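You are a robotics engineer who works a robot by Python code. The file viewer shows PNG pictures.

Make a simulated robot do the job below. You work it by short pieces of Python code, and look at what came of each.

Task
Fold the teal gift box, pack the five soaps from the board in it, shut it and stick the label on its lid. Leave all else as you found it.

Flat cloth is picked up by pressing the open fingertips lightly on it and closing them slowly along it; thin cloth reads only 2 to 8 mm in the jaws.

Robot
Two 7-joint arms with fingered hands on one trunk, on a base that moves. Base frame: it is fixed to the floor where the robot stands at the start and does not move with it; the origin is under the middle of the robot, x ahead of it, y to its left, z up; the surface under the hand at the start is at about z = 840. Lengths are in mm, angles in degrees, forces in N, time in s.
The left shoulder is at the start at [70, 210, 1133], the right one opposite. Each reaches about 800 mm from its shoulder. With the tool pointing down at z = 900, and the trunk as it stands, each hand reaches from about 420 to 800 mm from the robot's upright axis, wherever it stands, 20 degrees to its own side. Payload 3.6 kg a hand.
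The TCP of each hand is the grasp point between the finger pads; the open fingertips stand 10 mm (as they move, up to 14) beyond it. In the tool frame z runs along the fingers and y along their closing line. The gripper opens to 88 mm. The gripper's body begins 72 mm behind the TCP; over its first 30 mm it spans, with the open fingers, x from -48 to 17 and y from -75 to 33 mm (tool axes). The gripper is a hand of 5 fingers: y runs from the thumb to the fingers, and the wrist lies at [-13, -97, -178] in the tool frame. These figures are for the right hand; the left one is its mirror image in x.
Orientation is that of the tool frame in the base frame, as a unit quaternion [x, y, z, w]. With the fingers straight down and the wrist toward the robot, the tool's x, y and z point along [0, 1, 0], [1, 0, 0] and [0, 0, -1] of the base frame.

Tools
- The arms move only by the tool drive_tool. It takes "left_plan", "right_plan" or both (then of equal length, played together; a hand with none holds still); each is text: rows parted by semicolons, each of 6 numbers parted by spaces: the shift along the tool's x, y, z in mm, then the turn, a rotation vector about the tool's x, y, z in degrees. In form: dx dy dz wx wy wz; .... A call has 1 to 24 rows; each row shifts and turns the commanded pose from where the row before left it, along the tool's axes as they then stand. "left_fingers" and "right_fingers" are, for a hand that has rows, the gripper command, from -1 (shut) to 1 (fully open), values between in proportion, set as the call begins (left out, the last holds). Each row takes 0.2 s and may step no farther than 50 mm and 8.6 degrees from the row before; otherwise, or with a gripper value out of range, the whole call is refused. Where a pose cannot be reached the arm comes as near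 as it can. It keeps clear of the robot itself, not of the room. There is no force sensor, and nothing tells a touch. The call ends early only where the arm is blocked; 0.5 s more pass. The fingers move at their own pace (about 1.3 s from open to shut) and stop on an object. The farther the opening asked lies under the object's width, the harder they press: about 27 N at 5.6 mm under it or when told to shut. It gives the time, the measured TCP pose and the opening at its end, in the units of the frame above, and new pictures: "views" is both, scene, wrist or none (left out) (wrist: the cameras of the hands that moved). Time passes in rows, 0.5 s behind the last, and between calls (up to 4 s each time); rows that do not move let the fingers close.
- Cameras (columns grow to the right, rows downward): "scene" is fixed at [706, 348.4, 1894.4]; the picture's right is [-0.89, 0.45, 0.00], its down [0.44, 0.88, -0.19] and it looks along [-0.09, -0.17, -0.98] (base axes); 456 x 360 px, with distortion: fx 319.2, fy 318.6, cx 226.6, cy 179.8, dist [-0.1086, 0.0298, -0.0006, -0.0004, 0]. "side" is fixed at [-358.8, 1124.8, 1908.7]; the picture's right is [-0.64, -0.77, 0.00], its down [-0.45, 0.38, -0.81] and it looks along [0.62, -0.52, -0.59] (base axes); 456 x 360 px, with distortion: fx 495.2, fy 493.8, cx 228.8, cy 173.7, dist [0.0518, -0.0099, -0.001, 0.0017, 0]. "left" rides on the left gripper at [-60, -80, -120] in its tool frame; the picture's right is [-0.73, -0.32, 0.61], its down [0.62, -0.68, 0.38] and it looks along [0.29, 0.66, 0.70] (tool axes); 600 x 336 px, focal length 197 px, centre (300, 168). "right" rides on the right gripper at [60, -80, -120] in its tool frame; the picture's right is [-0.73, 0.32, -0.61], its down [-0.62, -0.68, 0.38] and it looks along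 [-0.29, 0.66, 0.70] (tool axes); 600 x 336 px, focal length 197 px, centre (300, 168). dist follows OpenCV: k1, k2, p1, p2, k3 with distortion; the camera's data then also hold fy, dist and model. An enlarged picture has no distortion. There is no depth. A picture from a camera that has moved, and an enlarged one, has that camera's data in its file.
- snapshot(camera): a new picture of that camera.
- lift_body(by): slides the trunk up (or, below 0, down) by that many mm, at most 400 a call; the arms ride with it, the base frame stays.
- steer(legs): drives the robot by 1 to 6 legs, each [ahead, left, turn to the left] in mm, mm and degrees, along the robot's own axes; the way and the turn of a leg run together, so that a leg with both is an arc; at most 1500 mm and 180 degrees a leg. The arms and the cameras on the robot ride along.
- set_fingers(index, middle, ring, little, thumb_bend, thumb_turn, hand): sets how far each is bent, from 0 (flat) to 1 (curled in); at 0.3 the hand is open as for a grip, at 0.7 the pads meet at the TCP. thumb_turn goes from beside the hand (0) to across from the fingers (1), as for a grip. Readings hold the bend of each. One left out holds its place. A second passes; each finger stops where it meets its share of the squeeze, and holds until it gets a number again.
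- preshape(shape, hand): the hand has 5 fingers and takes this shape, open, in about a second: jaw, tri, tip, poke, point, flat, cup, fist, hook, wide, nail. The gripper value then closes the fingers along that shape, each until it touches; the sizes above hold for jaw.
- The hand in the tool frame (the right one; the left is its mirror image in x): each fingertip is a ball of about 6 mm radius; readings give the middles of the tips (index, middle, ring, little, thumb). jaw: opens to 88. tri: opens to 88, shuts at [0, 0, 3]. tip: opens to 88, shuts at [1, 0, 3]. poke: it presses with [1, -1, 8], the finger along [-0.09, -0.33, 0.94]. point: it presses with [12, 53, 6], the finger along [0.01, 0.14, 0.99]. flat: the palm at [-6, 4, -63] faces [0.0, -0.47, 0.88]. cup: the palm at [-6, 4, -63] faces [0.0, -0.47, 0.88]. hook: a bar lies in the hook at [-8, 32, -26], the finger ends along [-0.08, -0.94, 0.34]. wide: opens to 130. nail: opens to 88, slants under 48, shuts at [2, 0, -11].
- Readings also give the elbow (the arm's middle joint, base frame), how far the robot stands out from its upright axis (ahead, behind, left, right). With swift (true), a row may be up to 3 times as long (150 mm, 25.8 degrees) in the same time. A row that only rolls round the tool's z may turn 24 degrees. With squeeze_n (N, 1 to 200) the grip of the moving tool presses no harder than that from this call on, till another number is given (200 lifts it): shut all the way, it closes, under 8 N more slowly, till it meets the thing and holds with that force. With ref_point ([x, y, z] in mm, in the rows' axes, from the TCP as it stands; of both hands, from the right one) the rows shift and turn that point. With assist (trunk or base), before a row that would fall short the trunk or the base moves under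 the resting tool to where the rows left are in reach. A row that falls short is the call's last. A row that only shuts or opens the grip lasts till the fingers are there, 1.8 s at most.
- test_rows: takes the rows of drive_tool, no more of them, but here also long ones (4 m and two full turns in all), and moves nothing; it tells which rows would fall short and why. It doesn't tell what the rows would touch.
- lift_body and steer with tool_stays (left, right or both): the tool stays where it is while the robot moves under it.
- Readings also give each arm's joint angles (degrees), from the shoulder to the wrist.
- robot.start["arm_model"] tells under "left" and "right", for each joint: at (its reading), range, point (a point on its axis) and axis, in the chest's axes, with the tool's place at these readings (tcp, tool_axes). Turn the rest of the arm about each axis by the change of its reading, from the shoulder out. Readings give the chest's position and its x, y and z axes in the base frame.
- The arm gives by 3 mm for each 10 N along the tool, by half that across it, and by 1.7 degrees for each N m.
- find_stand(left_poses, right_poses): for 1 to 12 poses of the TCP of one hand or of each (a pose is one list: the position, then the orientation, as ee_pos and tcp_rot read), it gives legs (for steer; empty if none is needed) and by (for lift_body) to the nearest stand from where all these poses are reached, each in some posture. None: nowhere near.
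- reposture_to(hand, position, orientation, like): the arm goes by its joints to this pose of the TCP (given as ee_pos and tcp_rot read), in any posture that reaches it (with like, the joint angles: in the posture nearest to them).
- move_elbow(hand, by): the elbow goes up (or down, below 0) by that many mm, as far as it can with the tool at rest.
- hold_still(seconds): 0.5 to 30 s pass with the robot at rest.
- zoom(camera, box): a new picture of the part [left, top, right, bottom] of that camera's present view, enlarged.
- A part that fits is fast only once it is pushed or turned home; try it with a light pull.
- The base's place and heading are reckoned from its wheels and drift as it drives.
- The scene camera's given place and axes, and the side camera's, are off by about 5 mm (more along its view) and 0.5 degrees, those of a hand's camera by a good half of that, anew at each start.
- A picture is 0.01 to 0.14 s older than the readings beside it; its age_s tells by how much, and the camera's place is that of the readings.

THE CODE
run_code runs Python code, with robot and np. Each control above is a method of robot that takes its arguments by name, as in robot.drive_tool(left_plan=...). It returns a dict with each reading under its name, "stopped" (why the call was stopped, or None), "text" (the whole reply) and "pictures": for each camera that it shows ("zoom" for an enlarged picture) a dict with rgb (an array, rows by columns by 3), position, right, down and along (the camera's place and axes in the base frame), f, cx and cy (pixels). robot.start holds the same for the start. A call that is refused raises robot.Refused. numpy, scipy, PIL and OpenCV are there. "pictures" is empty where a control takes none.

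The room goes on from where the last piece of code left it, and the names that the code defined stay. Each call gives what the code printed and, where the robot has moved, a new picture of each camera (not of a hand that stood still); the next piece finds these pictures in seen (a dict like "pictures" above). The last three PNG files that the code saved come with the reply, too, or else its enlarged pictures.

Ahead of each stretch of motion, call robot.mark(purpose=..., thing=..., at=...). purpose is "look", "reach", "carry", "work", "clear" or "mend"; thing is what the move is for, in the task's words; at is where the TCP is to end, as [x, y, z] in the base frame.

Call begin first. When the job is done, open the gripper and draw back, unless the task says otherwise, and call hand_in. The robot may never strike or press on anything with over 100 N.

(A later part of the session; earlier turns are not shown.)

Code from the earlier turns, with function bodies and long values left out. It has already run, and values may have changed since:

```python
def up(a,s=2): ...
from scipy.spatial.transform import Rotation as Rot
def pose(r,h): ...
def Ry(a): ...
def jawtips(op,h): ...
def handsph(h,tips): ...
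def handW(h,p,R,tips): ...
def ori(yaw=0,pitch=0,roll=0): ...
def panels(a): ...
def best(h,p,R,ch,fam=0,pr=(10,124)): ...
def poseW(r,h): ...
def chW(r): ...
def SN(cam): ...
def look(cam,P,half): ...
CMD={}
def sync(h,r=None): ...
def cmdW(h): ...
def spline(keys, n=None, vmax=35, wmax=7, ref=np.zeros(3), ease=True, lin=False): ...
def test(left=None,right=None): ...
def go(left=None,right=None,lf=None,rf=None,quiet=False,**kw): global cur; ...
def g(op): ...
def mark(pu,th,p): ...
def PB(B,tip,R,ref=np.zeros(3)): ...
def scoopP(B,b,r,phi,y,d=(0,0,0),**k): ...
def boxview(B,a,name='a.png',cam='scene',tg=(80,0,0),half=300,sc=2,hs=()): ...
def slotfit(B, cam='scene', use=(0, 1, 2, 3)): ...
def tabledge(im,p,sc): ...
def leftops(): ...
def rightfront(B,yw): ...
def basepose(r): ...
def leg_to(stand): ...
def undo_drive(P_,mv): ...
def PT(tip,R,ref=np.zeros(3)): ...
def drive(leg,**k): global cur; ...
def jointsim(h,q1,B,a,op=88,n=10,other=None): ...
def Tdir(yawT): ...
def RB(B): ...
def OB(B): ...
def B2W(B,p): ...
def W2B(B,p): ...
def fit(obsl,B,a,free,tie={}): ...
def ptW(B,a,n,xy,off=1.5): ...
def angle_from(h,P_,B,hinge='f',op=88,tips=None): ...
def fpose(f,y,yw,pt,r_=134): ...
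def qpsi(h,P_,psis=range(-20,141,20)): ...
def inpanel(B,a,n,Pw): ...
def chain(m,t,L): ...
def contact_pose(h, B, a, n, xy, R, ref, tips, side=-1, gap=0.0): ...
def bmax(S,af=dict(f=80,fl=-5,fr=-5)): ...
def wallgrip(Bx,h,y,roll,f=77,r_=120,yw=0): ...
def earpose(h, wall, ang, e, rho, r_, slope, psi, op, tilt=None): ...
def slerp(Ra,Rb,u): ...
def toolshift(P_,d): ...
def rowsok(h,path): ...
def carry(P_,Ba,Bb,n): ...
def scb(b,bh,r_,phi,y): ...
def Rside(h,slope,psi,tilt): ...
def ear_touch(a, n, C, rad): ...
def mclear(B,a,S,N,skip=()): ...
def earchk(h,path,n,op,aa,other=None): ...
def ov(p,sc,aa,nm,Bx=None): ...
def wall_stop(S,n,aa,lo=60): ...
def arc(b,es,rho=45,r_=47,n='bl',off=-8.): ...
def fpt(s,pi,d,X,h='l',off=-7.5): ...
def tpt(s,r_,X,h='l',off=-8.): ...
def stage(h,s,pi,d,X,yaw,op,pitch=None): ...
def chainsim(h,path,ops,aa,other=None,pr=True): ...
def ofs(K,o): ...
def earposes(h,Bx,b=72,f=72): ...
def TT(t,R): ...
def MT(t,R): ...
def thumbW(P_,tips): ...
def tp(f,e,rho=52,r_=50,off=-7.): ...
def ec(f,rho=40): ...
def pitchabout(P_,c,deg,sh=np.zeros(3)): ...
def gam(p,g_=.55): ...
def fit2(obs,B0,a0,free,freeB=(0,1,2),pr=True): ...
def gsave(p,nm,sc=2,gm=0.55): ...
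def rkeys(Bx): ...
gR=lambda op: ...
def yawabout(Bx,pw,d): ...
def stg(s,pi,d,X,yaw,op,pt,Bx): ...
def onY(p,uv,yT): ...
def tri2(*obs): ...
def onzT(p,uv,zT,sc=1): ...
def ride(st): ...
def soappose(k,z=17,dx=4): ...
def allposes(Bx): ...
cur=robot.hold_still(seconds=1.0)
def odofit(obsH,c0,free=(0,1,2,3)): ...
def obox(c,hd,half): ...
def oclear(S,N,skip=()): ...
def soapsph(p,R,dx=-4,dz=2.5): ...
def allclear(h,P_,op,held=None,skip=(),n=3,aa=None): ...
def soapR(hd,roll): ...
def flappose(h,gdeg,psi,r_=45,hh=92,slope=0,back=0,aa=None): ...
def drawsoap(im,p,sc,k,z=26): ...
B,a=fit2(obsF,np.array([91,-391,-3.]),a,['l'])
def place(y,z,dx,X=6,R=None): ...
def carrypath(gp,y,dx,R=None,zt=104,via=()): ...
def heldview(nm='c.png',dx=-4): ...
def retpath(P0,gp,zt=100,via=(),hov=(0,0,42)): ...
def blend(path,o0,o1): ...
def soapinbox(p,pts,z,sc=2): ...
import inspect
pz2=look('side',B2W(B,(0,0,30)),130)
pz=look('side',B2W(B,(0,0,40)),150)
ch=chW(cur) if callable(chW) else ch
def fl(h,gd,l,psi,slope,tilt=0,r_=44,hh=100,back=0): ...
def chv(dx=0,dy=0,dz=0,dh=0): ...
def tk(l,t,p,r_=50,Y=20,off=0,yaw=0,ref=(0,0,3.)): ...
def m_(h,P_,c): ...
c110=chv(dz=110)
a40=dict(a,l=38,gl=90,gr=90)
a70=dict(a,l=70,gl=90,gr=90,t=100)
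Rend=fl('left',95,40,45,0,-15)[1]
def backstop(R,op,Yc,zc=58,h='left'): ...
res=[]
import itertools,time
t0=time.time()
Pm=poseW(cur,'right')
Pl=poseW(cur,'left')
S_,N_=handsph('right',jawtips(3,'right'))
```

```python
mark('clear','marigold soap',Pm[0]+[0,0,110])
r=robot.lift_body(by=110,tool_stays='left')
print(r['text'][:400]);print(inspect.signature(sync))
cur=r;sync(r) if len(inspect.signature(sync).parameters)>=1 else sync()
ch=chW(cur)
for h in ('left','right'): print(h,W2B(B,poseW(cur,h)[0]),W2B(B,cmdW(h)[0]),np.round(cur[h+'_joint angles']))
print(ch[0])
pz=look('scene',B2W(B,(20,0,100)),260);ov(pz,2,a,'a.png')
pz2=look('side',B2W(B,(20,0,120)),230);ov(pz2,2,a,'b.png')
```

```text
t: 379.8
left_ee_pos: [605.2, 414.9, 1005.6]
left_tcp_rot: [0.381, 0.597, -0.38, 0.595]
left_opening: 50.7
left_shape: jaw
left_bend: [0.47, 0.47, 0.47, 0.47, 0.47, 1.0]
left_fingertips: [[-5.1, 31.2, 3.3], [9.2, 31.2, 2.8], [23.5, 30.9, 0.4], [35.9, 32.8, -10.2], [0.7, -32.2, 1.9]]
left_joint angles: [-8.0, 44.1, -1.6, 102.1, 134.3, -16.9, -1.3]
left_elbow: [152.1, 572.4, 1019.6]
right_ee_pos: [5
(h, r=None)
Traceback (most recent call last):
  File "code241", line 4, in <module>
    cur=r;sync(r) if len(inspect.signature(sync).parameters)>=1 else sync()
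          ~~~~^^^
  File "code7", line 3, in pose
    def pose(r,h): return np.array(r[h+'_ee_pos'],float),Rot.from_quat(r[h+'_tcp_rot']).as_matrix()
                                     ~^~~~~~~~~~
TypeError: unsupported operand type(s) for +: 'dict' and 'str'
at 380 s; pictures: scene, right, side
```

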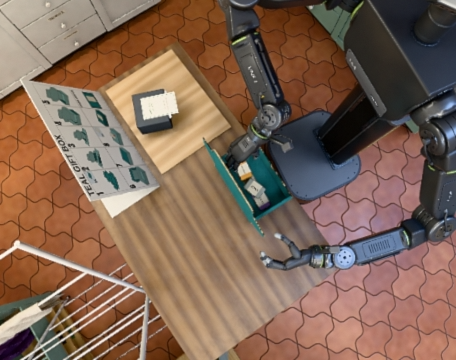

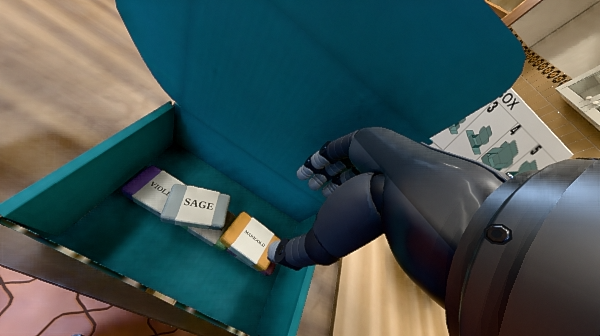

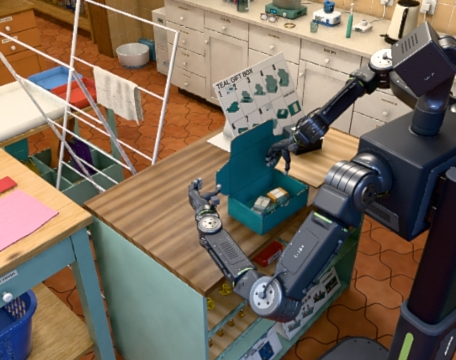

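```python
print(CMD['right'],pose(cur,'right')[0],CMD['left'][0],pose(cur,'left')[0])
CMD['right']=(np.array(CMD['right'][0])+[0,0,110],CMD['right'][1])
ch=chW(cur)
for h in ('left','right'): print(h,W2B(B,poseW(cur,h)[0]),W2B(B,cmdW(h)[0]),np.round(cur[h+'_joint angles']))
print(ch[0])
pz=look('scene',B2W(B,(20,0,100)),230);ov(pz,2,a,'a.png')
pz2=look('side',B2W(B,(20,0,120)),230);ov(pz2,2,a,'b.png')
pL_=SN('left');ov(pL_,2,a,'c.png')
```

```text
(array([559.5, 174.3, 874.5]), array([[-0.1,  1. , -0. ],
       [ 1. ,  0.1,  0.1],
       [ 0.1, -0. , -1. ]])) [558.1 173.2 983.7] [ 604.8  414.4 1006.1] [ 605.2  414.9 1005.6]
left [ 76.  189.8 165. ] [ 75.5 189.4 165.5] [ -8.  44.  -2. 102. 134. -17.  -1.]
right [  7.7 -46.7 143.1] [  9.2 -45.8 143.9] [ 100.   18. -116.  111.   49.  -61.  107.]
[  69.2  148.9 1241.4]
at 380 s; pictures: a.png, b.png, c.png
```

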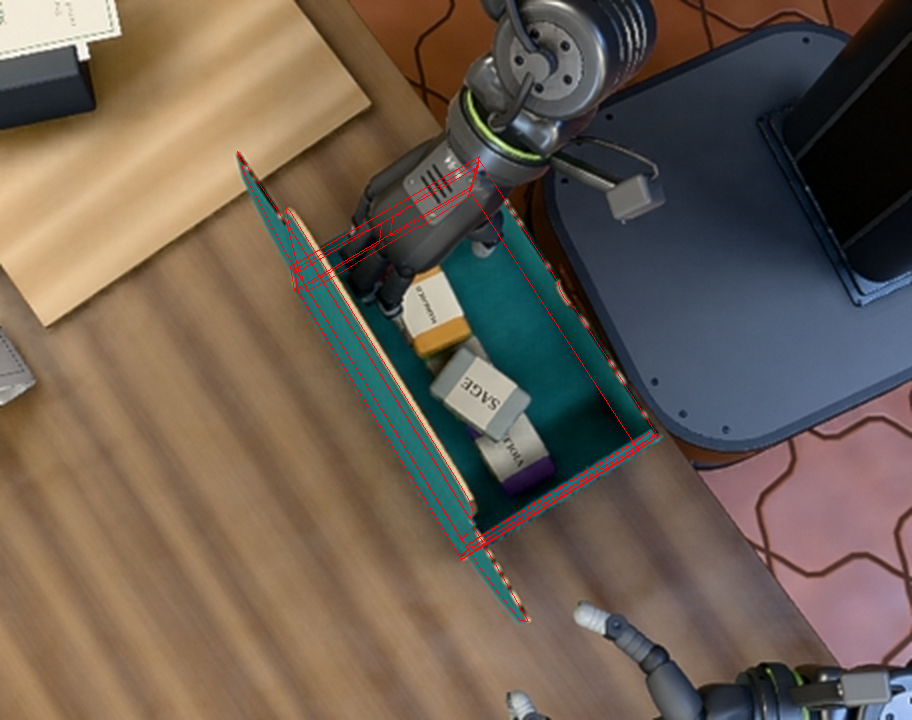

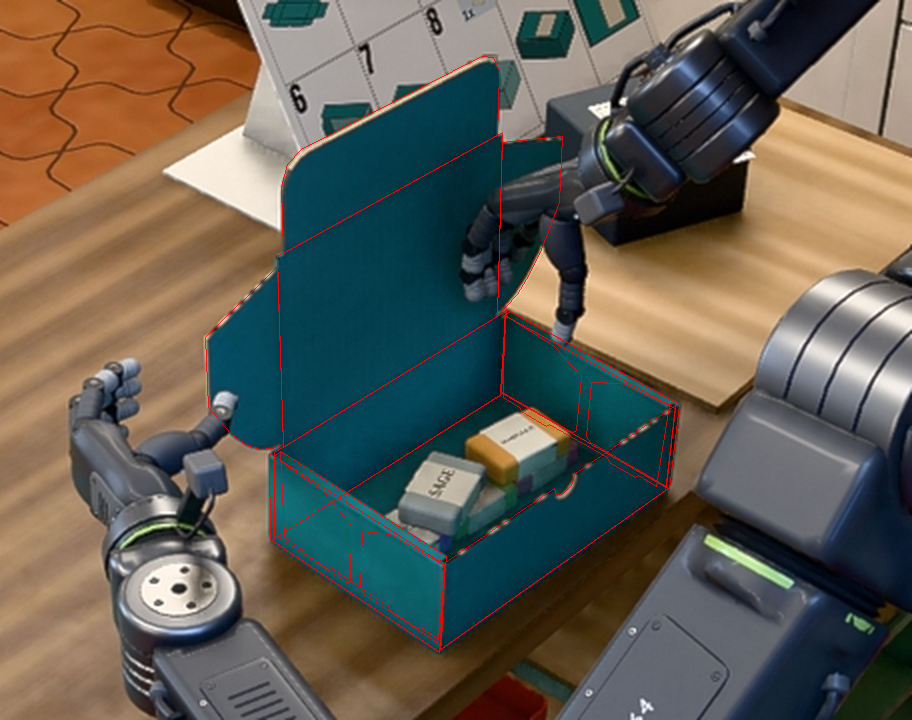

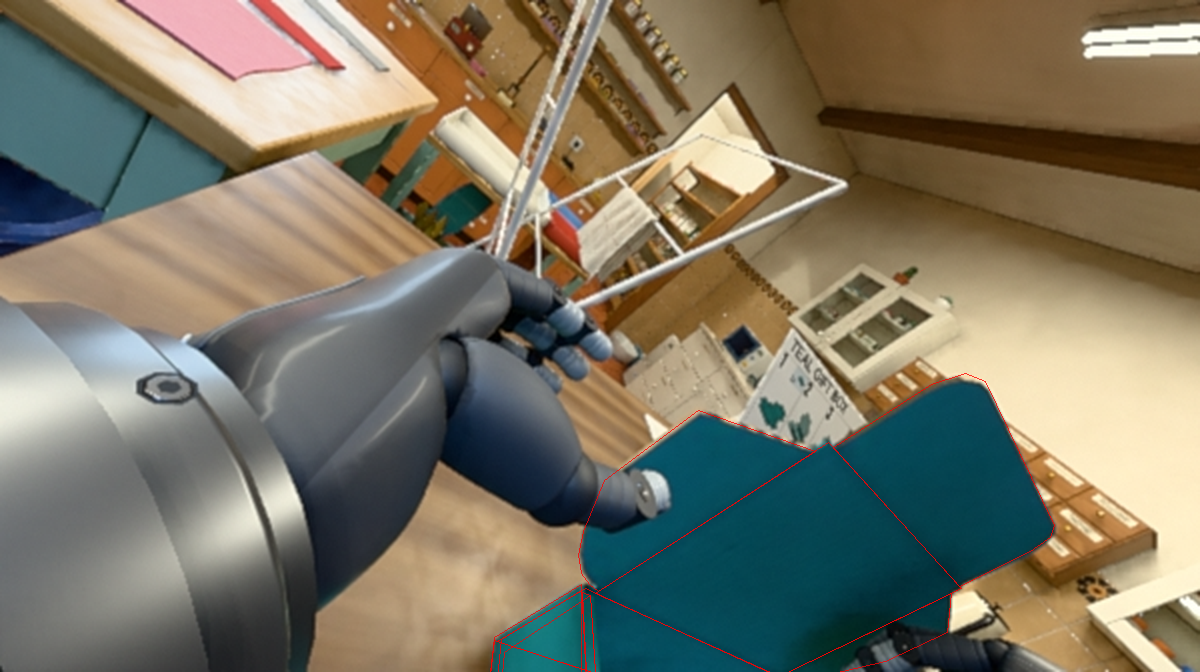

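```python
PSI0=25
gR_=fl('right',0,a['l'],PSI0,0);gL_=fl('left',0,a['l'],PSI0,0)
P0=cmdW('right');R0=P0[1];R1=gR_[1]
def Bp(x,y,z): return B2W(B,(x,y,z))
bR=W2B(B,gR_[0]);print(bR)
keys=[P0,(Bp(8,-120,152),slerp(R0,R1,0.4)),(Bp(22,-185,163),slerp(R0,R1,0.8)),(Bp(58,-203,171),R1),(Bp(bR[0]-1,-182,bR[2]),R1),gR_]
pathR=spline(keys,vmax=36,wmax=8)
print(len(pathR))
for P_ in pathR: print(W2B(B,P_[0]).round(0),[(round(c[0]),)+tuple(c[1:]) for c in allclear('right',P_,42,None)],round(best('right',*P_,ch)[0]),int(best('right',*P_,ch)[3]))
pathL=spline([cmdW('left'),gL_],n=5)
pathL=[cmdW('left')]*(len(pathR)-5)+pathL
for P_ in pathL[-5:]: print(W2B(B,P_[0]).round(0),[(round(c[0]),)+tuple(c[1:]) for c in allclear('left',P_,42,None)])
ext=lambda h:[fl(h,30,-2,38,0),fl(h,62,-2,50,0),fl(h,93,-2,48,0),fl(h,93,20,46,0,-8),fl(h,93,40,45,0,-15)]
rr=test(left=pathL+ext('left'),right=pathR+ext('right'))
```

```text
[  76.1 -149.7  173.4]
15
[  8. -58. 145.] [(16, 'l:Mprox'), (22, 'gr:Rprox'), (39, 't:Mprox')] 26 116
[  8. -71. 146.] [(17, 'l:Mprox'), (19, 'gr:Rprox'), (41, 't:Mprox')] 28 112
[  8. -85. 148.] [(18, 'gr:Mprox'), (19, 'l:Mprox'), (43, 't:Iprox')] 25 96
[  8. -99. 149.] [(20, 'gr:Mprox'), (26, 'l:Mmid'), (47, 't:Iprox')] 23 80
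[   8. -114.  151.] [(21, 'gr:Mprox'), (32, 'l:Imid'), (55, 't:Iprox')] 22 60
[   8. -129.  153.] [(21, 'gr:Mprox'), (41, 'l:Itip'), (66, 't:Iprox')] 22 40
[  10. -144.  155.] [(24, 'gr:Mmid'), (51, 'l:Itip'), (73, 'pr:Ttip')] 23 28
[  12. -160.  158.] [(26, 'gr:Mmid'), (63, 'l:Itip'), (80, 'pr:Ttip')] 24 16
[  16. -173.  160.] [(29, 'gr:Itip'), (74, 'l:Itip'), (89, 'pr:Ttip')] 27 12
[  21. -184.  163.] [(31, 'gr:Itip'), (84, 'l:Itip'), (97, 'pr:Ttip')] 29 12
[  32. -193.  166.] [(34, 'gr:Itip'), (89, 'label:Lprox'), (92, 'l:Itip')] 33 16
[  48. -201.  169.] [(38, 'gr:Itip'), (77, 'label:Lprox'), (87, 'bar:Lprox')] 38 20
[  65. -199.  172.] [(33, 'gr:Ttip'), (71, 'label:Lprox'), (81, 'bar:Lprox')] 42 24
[  76. -174.  173.] [(17, 'gr:Ttip'), (54, 'l:Ttip'), (73, 't:Ttip')] 43 28
[  76. -150.  173.] [(13, 'gr:Ltip'), (33, 'l:Ttip'), (56, 't:Ttip')] 42 28
[ 76. 182. 167.] [(19, 'gl:Ttip'), (64, 'l:Ttip'), (85, 't:Ttip')]
[ 76. 174. 169.] [(18, 'gl:Ttip'), (56, 'l:Ttip'), (77, 't:Ttip')]
[ 76. 165. 170.] [(17, 'gl:Ttip'), (47, 'l:Ttip'), (69, 't:Ttip')]
[ 76. 157. 172.] [(16, 'gl:Itip'), (40, 'l:Ttip'), (62, 't:Ttip')]
[ 76. 150. 173.] [(13, 'gl:Ltip'), (33, 'l:Ttip'), (56, 't:Ttip')]
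right hand would fall short: row 20 (row 20: the arm would meet the robot's body; short by 38.0 mm and 7.0 degrees; another posture of the arm reaches the last pose; with assist the robot looks for a place from which the rows are in reach)
left fingertips at the last pose, as now bent (base frame): [[532.0, 341.0, 974.0], [536.0, 342.0, 960.0], [537.0, 344.0, 946.0], [534.0, 352.0, 932.0], [494.0, 294.0, 957.0]]
right fingertips at the last pose, as now bent (base frame): [[555.0, 94.0, 973.0], [558.0, 94.0, 960.0], [560.0, 92.0, 946.0], [557.0, 82.0, 932.0], [504.0, 138.0, 956.0]]
at 380 s; pictures: scene, side
```

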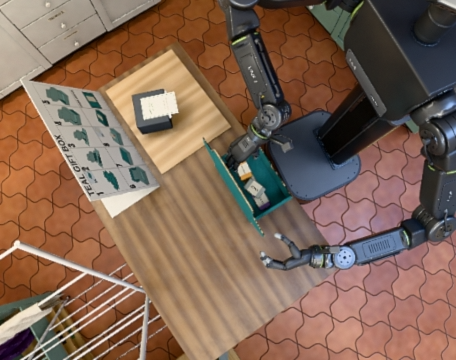

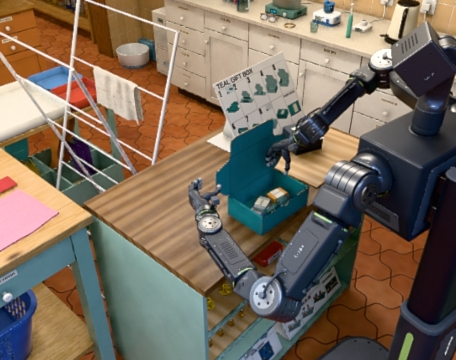

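```python
import io,contextlib
def tq(left=None,right=None):
    f_=io.StringIO()
    with contextlib.redirect_stdout(f_): rr=test(left=left,right=right)
    return [l for l in rr['text'].split('\n') if 'fingertips' not in l]
for psiE,tiltE,slope in ((45,0,0),(35,0,0),(35,-15,0),(25,-15,0),(35,0,10),(45,10,0),(30,0,0)):
    ext=lambda h:[fl(h,30,-2,38,0),fl(h,62,-2,50,0),fl(h,93,-2,45,0),fl(h,93,20,(45+psiE)/2,slope/2,tiltE/2),fl(h,93,40,psiE,slope,tiltE)]
    print(psiE,tiltE,slope,tq(left=pathL+ext('left'),right=pathR+ext('right')))
```

```text
45 0 0 ['every row is in reach']
35 0 0 ['every row is in reach']
35 -15 0 ['every row is in reach']
25 -15 0 ['every row is in reach']
35 0 10 ['every row is in reach']
45 10 0 ['every row is in reach']
30 0 0 ['every row is in reach']
at 380 s; pictures: scene, side
```

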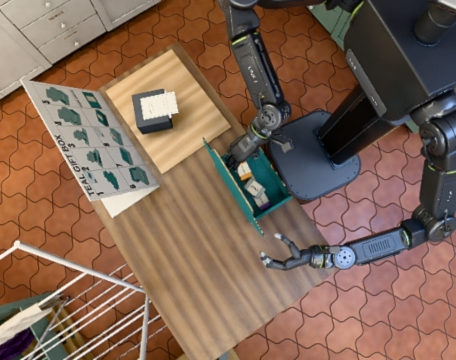

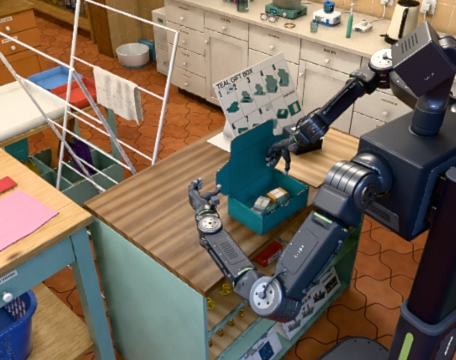

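```python
def seqs(tkY=10,yawy=0,P=(60,70,80,70,60)):
    ext=lambda h:[fl(h,62,-2,50,0),fl(h,93,-2,45,0),fl(h,93,40,38,0,-5)]
    def tky(l,t,p,r_=50,back=0):
        P_=tk(l,t,p,r_=r_,Y=tkY);R=P_[1]@Ry(yawy)
        return (P_[0]+P_[1]@np.array([0,0,3.])-R@np.array([0,0,3.+back]),R)
    Rt=[pathR[4],pathR[9],pathR[12],gR_]+ext('right')
    e=Rt[-1];Rt+=[(e[0]+RB(B)@np.array([-25,-45,30]) if callable(RB) else None,e[1]),tky(40,0,P[0],back=50),tky(40,0,P[0]),tky(40,30,P[1]),tky(40,65,P[2]),tky(50,106,P[3]),tky(72,104,P[4])]
    bs=backstop(ori(-30,-10,0)@Ry(-40),70,tkY)[2]
    Lt=[cmdW('left')]*3+[gL_]+ext('left');e=Lt[-1]
    Lt+=[(e[0]+RB(B)@np.array([-10,70,10]),e[1]),(Bp(130,150,110),slerp(e[1],bs[1],0.7)),bs,bs,bs,bs,bs]
    return Lt,Rt
for yy in (0,15,-15):
    Lt,Rt=seqs(10,yy);print(yy,tq(left=Lt,right=Rt),[round(best('right',*P_,ch)[0]) for P_ in Rt[7:]])
print(RB(B))
```

```text
0 ['every row is in reach'] [22, 7, 15, 18, 18, 18, 16]
15 ['every row is in reach'] [22, 8, 18, 24, 35, 36, 34]
-15 ["right hand would fall short: row 9 (row 9: the arm would meet the robot's body; short by 5.0 mm and 3.0 degrees; another posture of the arm reaches the last pose; with assist the robot looks for a place from which the rows are in reach)"] [22, -5, 2, 3, 2, 2, 0]
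[[ 1.  -0.1  0. ]
 [ 0.1  1.   0. ]
 [ 0.   0.   1. ]]
at 380 s; pictures: scene, side
```

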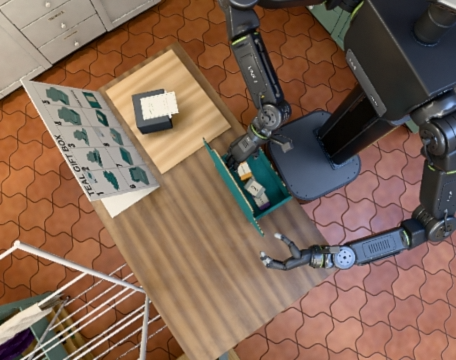

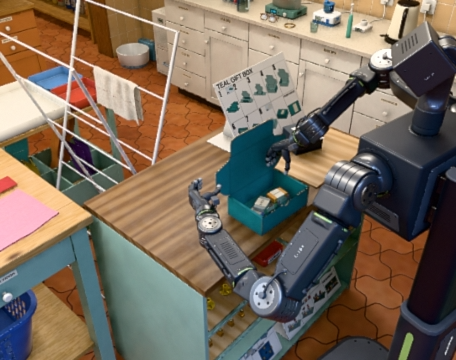

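```python
mark('reach','lid flaps of the gift box',gR_[0])
r=go(left=pathL,right=pathR,lf=g(40),rf=gR(40),squeeze_n=200)
for h,t_ in (('left',gL_),('right',gR_)): print(h,W2B(B,poseW(cur,h)[0]).round(1),W2B(B,t_[0]).round(1))
pL_=SN('left');ov(pL_,2,a,'b.png');pR_=SN('right');ov(pR_,2,a,'c.png')
pz=look('scene',B2W(B,(20,0,100)),260);ov(pz,2,a,'a.png')
```

```text
left T [ 177.2 -248.2  174.6] err(T) [0.  0.5 1.1] rot [ 0.2  0.3 -0.2] open 38.7 bend [0.52, 0.52, 0.52, 0.51, 0.53, 1.0] q [ -6.  47. -12. 110. 132.   0.   2.]
right T [ 158.4 -548.6  171.9] err(T) [-1.5 -1.  -1.6] rot [-0.3 -0.1  0.2] open 38.5 bend [0.52, 0.52, 0.52, 0.52, 0.53, 1.0] q [ 20.  35. -41. 102. -16.  -6. 145.]
left [ 76.1 150.2 174.6] [ 76.1 149.7 173.4]
right [  74.7 -150.8  171.9] [  76.1 -149.7  173.4]
at 383 s; pictures: scene, right, left, side, b.png, c.png, a.png
```

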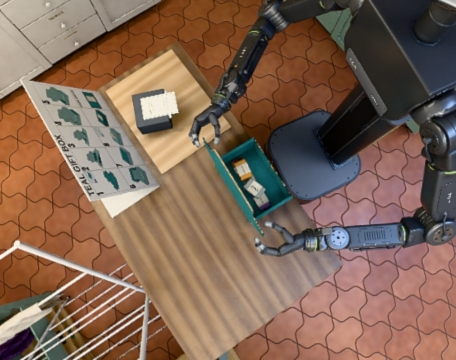

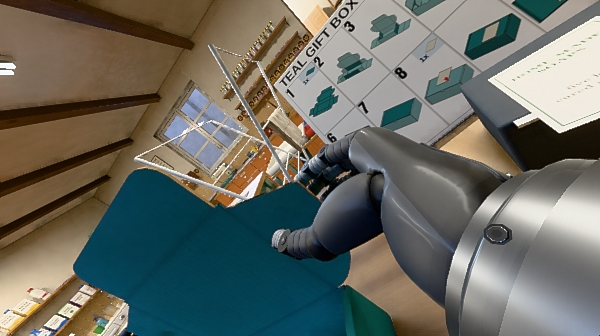

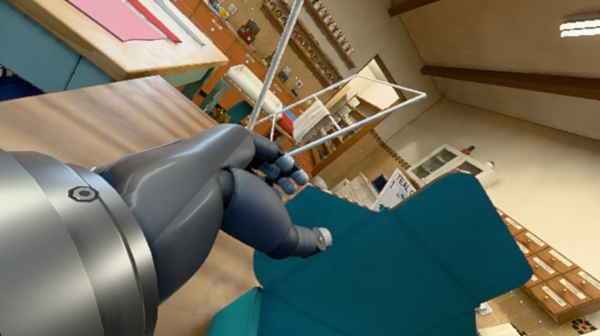

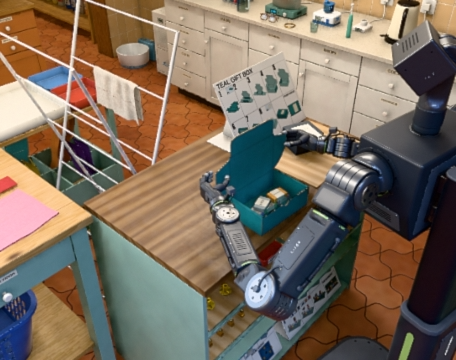

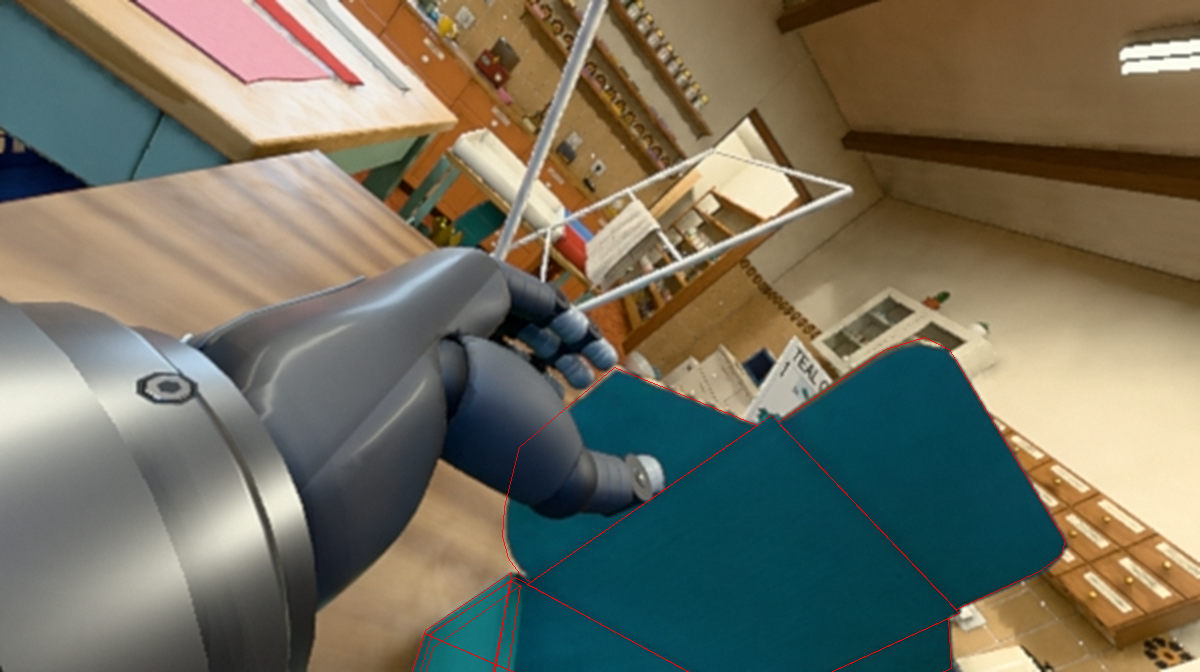

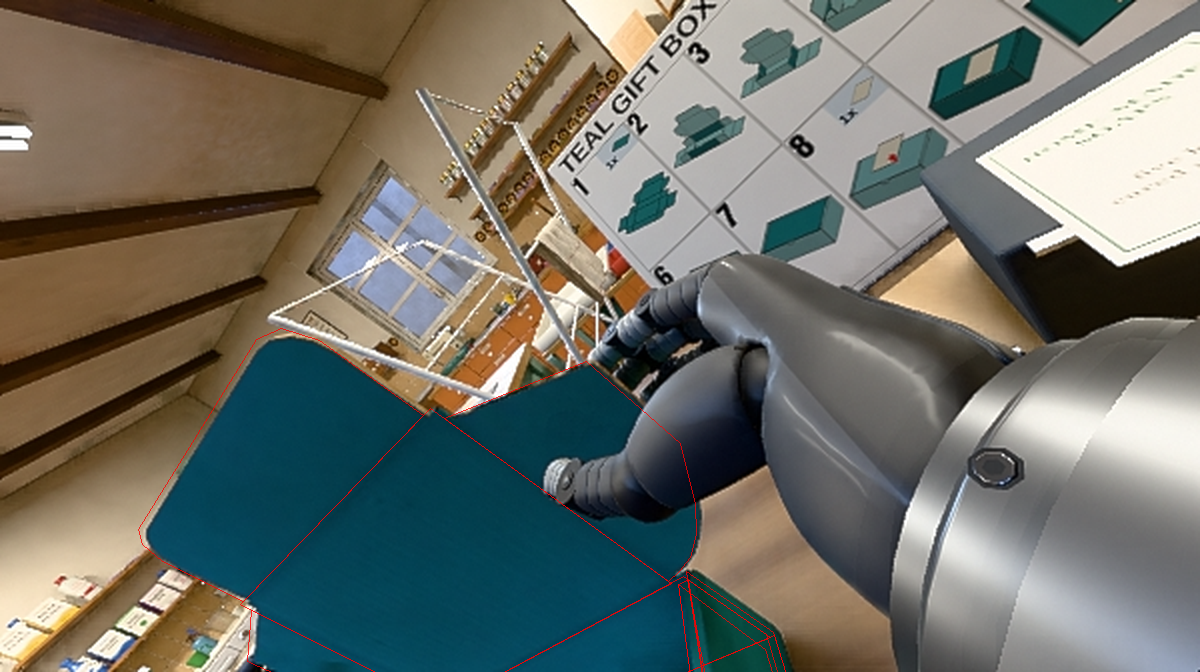

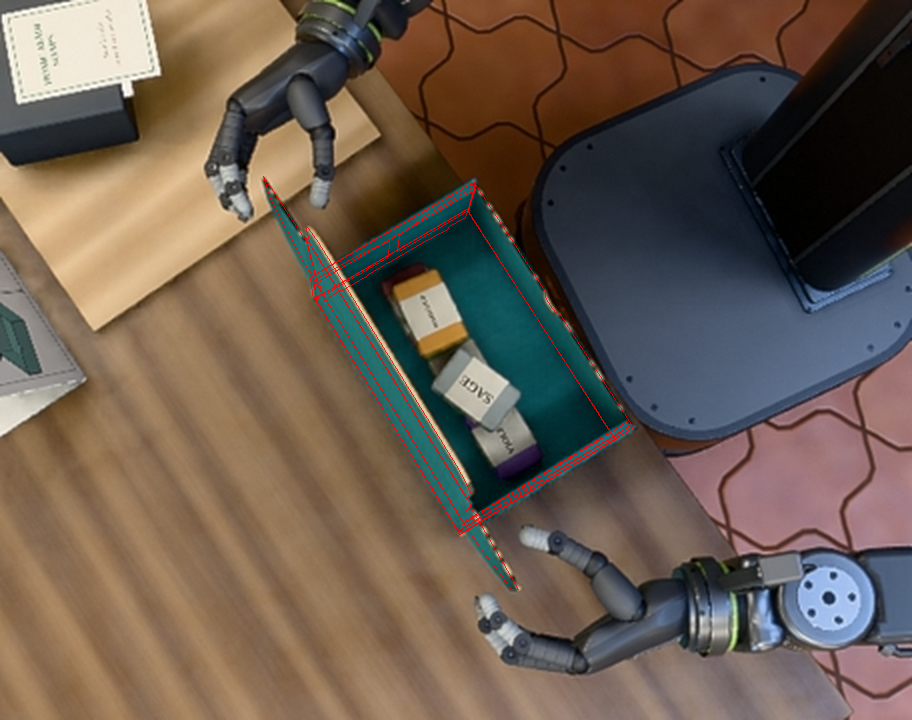

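```python
mark('work','lid flaps of the gift box',fl('right',62,a['l'],50,0)[0])
r=go(left=[cmdW('left')],right=[cmdW('right')],lf=-1,rf=-1)
def tipsB(h):
    P_=poseW(cur,h);return np.array([W2B(B,P_[0]+P_[1]@np.array(t_)) for t_ in cur[h+'_fingertips']])
for h in ('left','right'): print(h,tipsB(h).round(1).tolist())
pz=look('scene',B2W(B,(40,0,130)),200);ov(pz,2,a,'a.png')
```

```text
left T [ 177.6 -248.3  174.6] err(T) [0.4 0.3 1.1] rot [ 0.2 -0.2  0.1] open 0.0 bend [0.7, 0.7, 0.7, 0.7, 0.7, 1.0] q [ -6.  46. -11. 109. 131.   0.   2.]
right T [ 158.4 -548.4  172. ] err(T) [-1.5 -0.8 -1.5] rot [-0.3 -0.1  0.2] open 0.5 bend [0.7, 0.7, 0.7, 0.67, 0.69, 1.0] q [ 20.  35. -41. 102. -16.  -6. 145.]
left [[82.3, 149.6, 180.0], [83.4, 148.6, 167.4], [81.7, 153.1, 150.9], [79.6, 162.5, 138.2], [74.4, 144.9, 175.7]]
right [[80.0, -150.0, 177.2], [80.1, -149.7, 162.1], [79.0, -152.7, 149.3], [80.3, -163.9, 136.4], [70.1, -145.9, 171.6]]
at 386 s; pictures: scene, right, left, side, a.png
```

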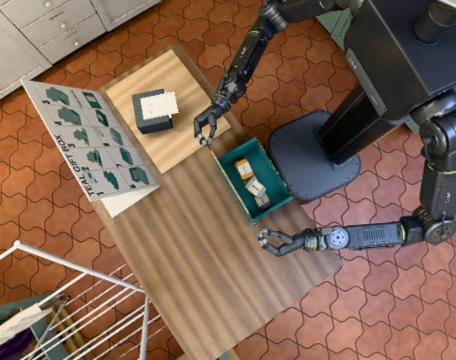

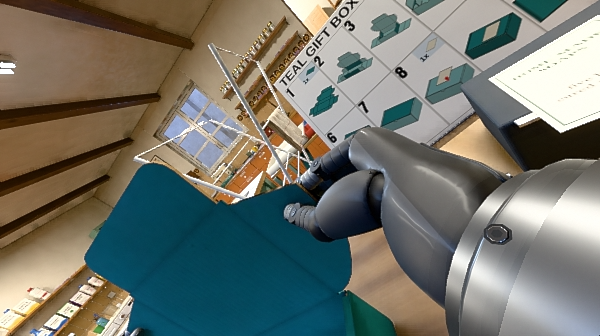

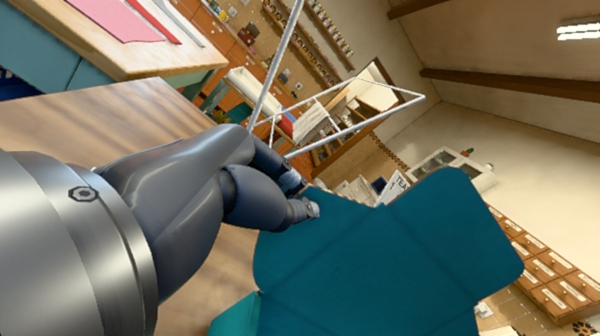

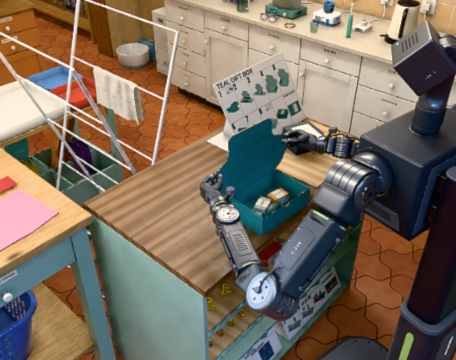

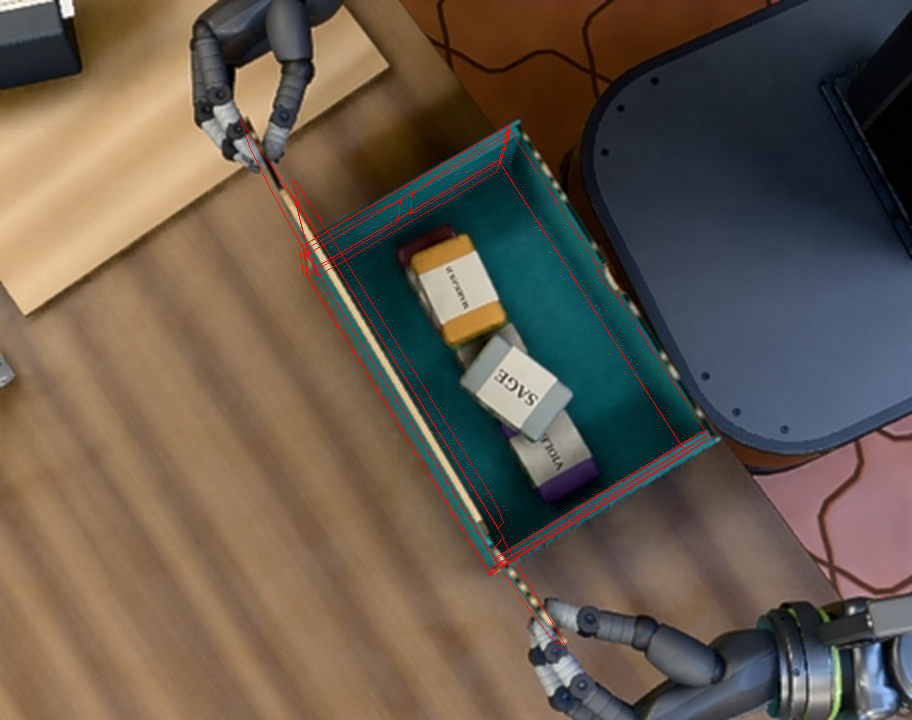

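```python
OFF={h:cmdW(h)[0]-poseW(cur,h)[0] for h in ('left','right')}
D0={h:poseW(cur,h)[0]-fl(h,0,a['l'],25,0)[0] for h in ('left','right')};print(OFF,D0)
L0=a['l']
def flarc(h,gs,l=None,pre=2.5):
    sg=1 if h=='left' else -1;out=[]
    for gd in gs:
        psi=np.interp(gd,[0,62],[25,50]);P_=fl(h,gd,L0 if l is None else l,psi,0)
        w=np.clip(gd/25,0,1)
        d=RB(B)@np.array([0,-sg*pre*w,0])
        out.append((P_[0]+OFF[h]+D0[h]*np.array([1-w,1-w,1])+d,P_[1]))
    return out
gs=[6,12,18,24,31]
print(tq(left=flarc('left',gs),right=flarc('right',gs)))
r=go(left=flarc('left',gs),right=flarc('right',gs))
for h in ('left','right'): print(h,tipsB(h).round(1).tolist())
pz=look('scene',B2W(B,(40,0,130)),200);ov(pz,2,dict(a,gl=31,gr=31),'a.png')
pz2=look('side',B2W(B,(20,0,120)),230);ov(pz2,2,dict(a,gl=31,gr=31),'b.png')
```

```text
{'left': array([-0.3, -0.4, -1.1]), 'right': array([1.3, 1. , 1.5])} {'left': array([0.3, 0.4, 1.1]), 'right': array([-1.4, -1. , -1.5])}
['every row is in reach']
left T [ 153.4 -253.   174.7] err(T) [0.3 3.8 0.5] rot [ 0.1 -0.   0.3] open 0.0 bend [0.7, 0.7, 0.71, 0.71, 0.7, 1.0] q [-11.  46. -16. 120. 131.  23.  -2.]
right T [ 135.7 -542.2  173.2] err(T) [-3.  -5.8 -1. ] rot [-0.3  0.1 -0.2] open 0.2 bend [0.7, 0.7, 0.71, 0.69, 0.7, 1.0] q [  7.  25. -32. 112. -26. -20. 140.]
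left [[59.3, 144.5, 180.1], [59.0, 144.9, 169.7], [55.1, 148.0, 152.2], [49.3, 156.1, 138.2], [51.8, 139.4, 177.0]]
right [[57.5, -146.2, 177.4], [57.3, -145.0, 164.1], [55.3, -148.7, 150.5], [53.2, -161.1, 137.3], [49.4, -143.1, 174.2]]
at 387 s; pictures: scene, right, left, side, a.png, b.png
```

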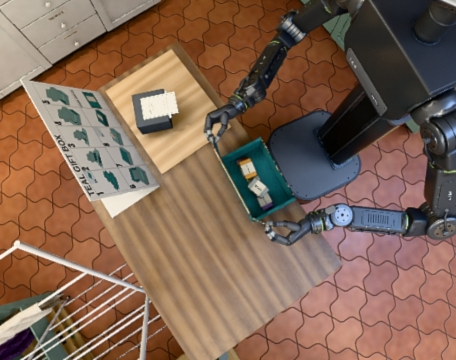

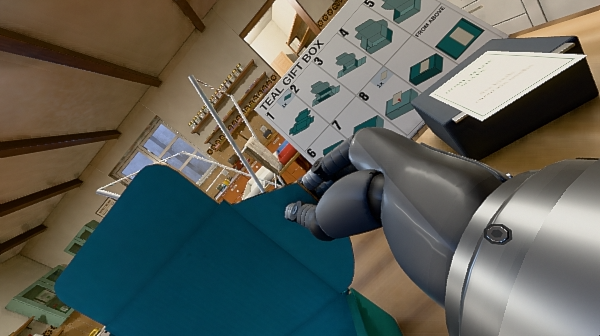

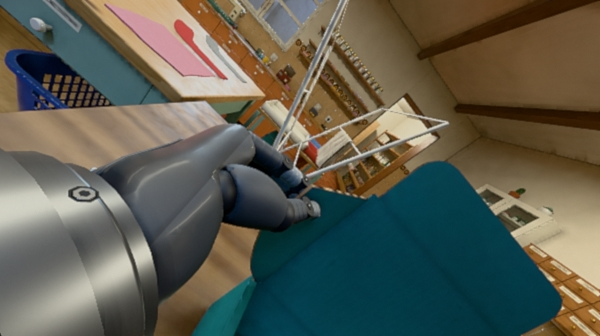

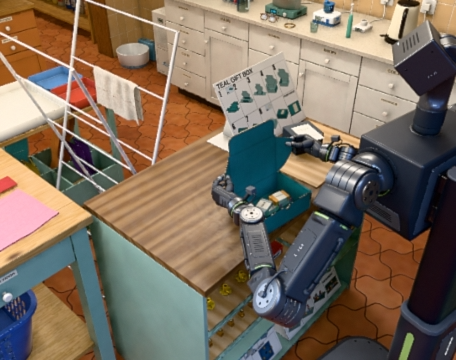

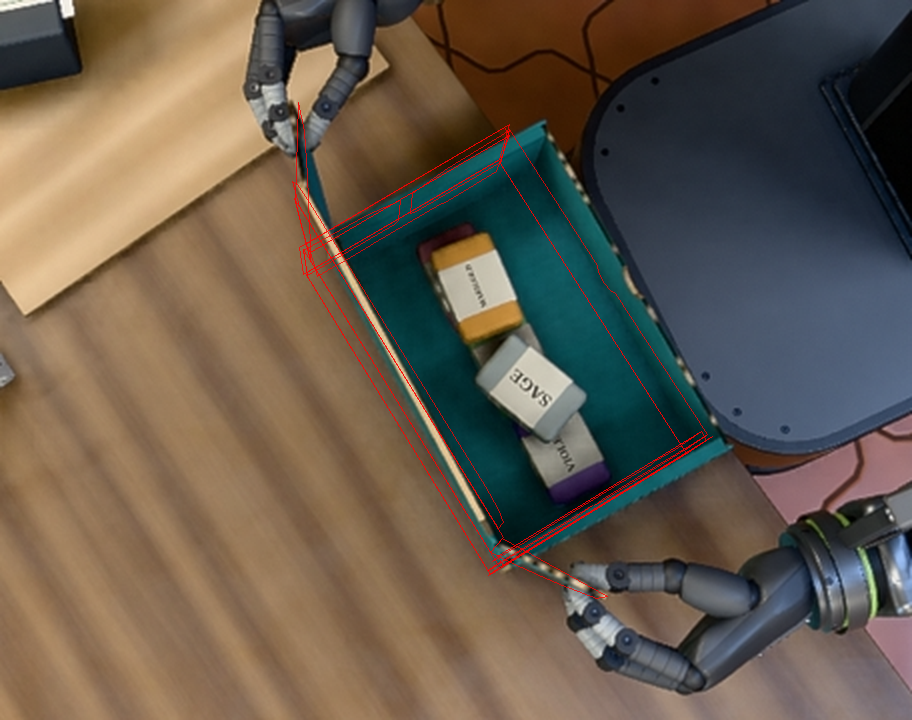

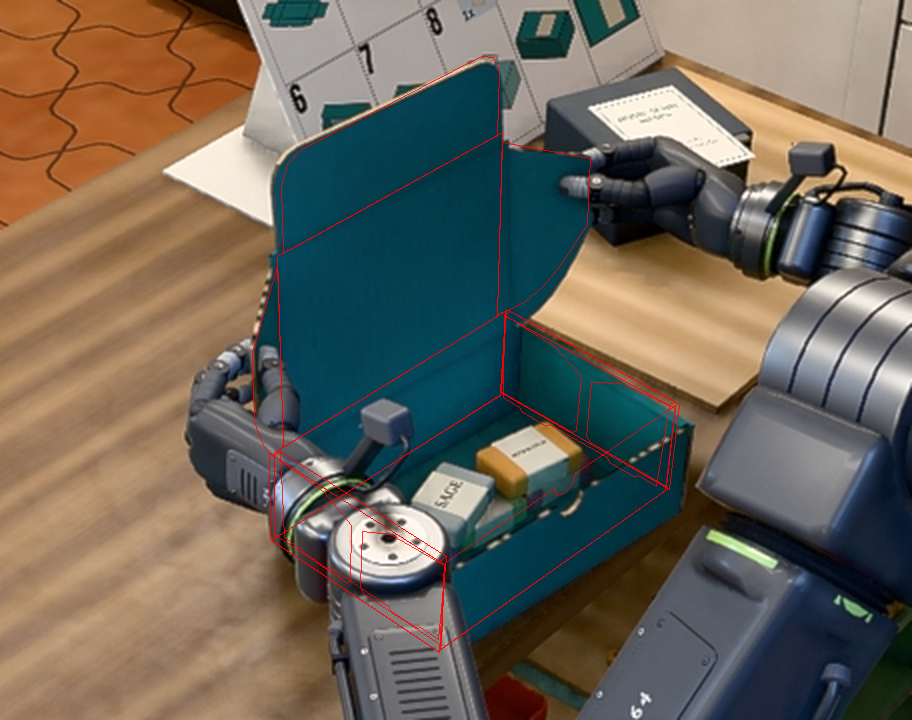

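```python
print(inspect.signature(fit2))
for k in ('f','b','sl','sr','pl','pr'): print(k,panels(a)[k][1].tolist())
pA=look('scene',B2W(B,(-10,0,90)),150);up(pA['rgb'],2).save('a.png')
pB=look('side',B2W(B,(10,0,130)),185);up(pB['rgb'],2).save('b.png')
```

```text
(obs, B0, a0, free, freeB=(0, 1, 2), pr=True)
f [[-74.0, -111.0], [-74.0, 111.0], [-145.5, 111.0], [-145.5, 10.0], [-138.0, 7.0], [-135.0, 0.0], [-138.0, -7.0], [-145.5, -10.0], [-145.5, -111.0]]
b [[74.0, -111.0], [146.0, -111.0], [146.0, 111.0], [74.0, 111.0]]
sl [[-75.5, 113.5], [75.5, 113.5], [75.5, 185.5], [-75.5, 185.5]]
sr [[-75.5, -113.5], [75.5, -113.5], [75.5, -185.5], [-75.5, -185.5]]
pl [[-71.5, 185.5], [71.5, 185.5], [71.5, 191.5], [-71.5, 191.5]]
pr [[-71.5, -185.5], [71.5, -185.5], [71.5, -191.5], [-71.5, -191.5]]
at 387 s; pictures: a.png, b.png
```

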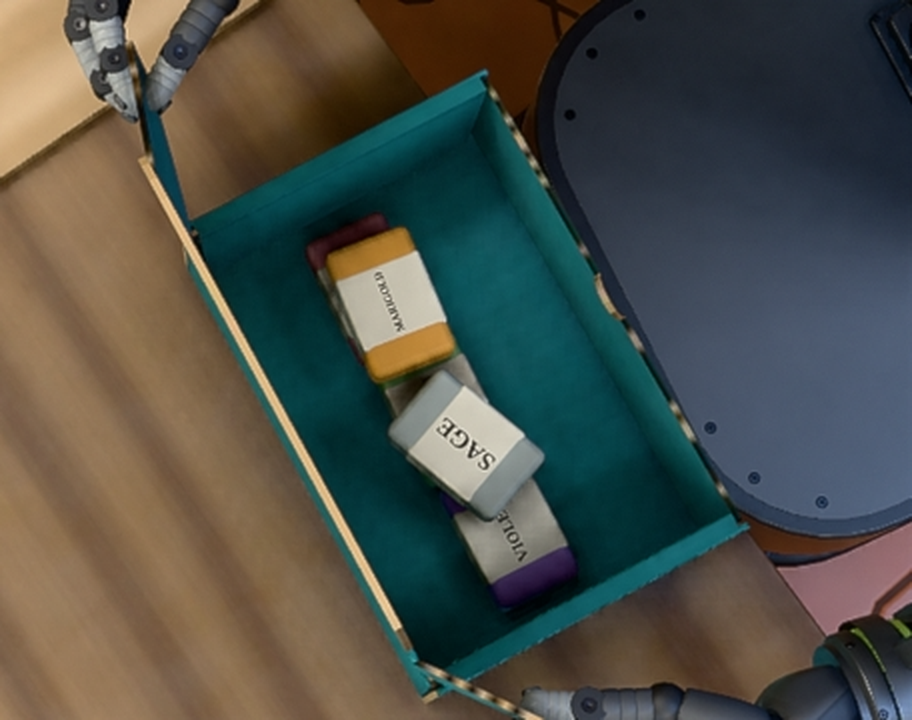

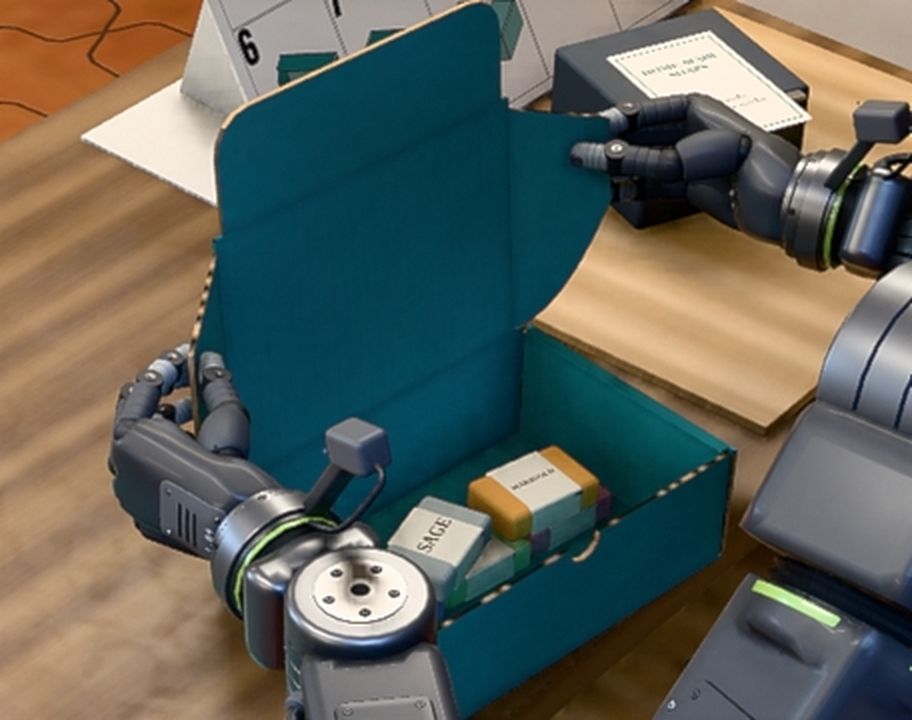

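```python
obs=[(pA,2,'sr',(-75.5,-185.5),(486,71)),(pA,2,'sl',(-75.5,185.5),(748,528)),(pA,2,'sl',(75.5,185.5),(426,700)),(pA,2,'gr',(262,-164.5),(130,42)),(pA,2,'t',(351,-92),(146,162)),(pA,2,'t',(351,92),(402,640)),
(pB,2,'l',(291,103),(214,238)),(pB,2,'l',(291,-103),(509,98)),(pB,2,'sr',(-75.5,-185.5),(737,450)),(pB,2,'sr',(-75.5,-113.5),(724,555)),(pB,2,'l',(148,-103),(524,328)),(pB,2,'gl',(262,164.5),(192,335)),(pz,2,'gl',(262,164.5),(606,597))]
res_=fit2(obs,B,dict(a,gl=30,gr=30),['l','gl','gr','t']);print(res_)
B1,a1=res_[0],res_[1]
ov(pz,2,a1,'a.png',B1);ov(pB,2,a1,'b.png',B1);pR_=SN('right');ov(pR_,2,a1,'c.png',B1)
```

```text
B [  80.2 -386.9   -6.8] {'l': np.float64(-7.2), 'gl': np.float64(37.5), 'gr': np.float64(16.0), 't': np.float64(2.1)} res mm [2.  1.2 4.3 0.5 0.6 3.8 0.9 1.  0.5 0.7 3.1 9.1 0.7]
(array([  80.2, -386.9,   -6.8]), {'f': 90, 'b': 90, 'fl': 90, 'fr': 90, 'bl': 90, 'br': 90, 'sl': 90, 'sr': 90, 'pl': 88, 'pr': 90, 'il': 92, 'ir': 90, 'l': np.float64(-7.168941510574822), 'gl': np.float64(37.53464510381431), 'gr': np.float64(15.97940446993574), 't': np.float64(2.070512029258874)})
at 387 s; pictures: a.png, b.png, c.png
```

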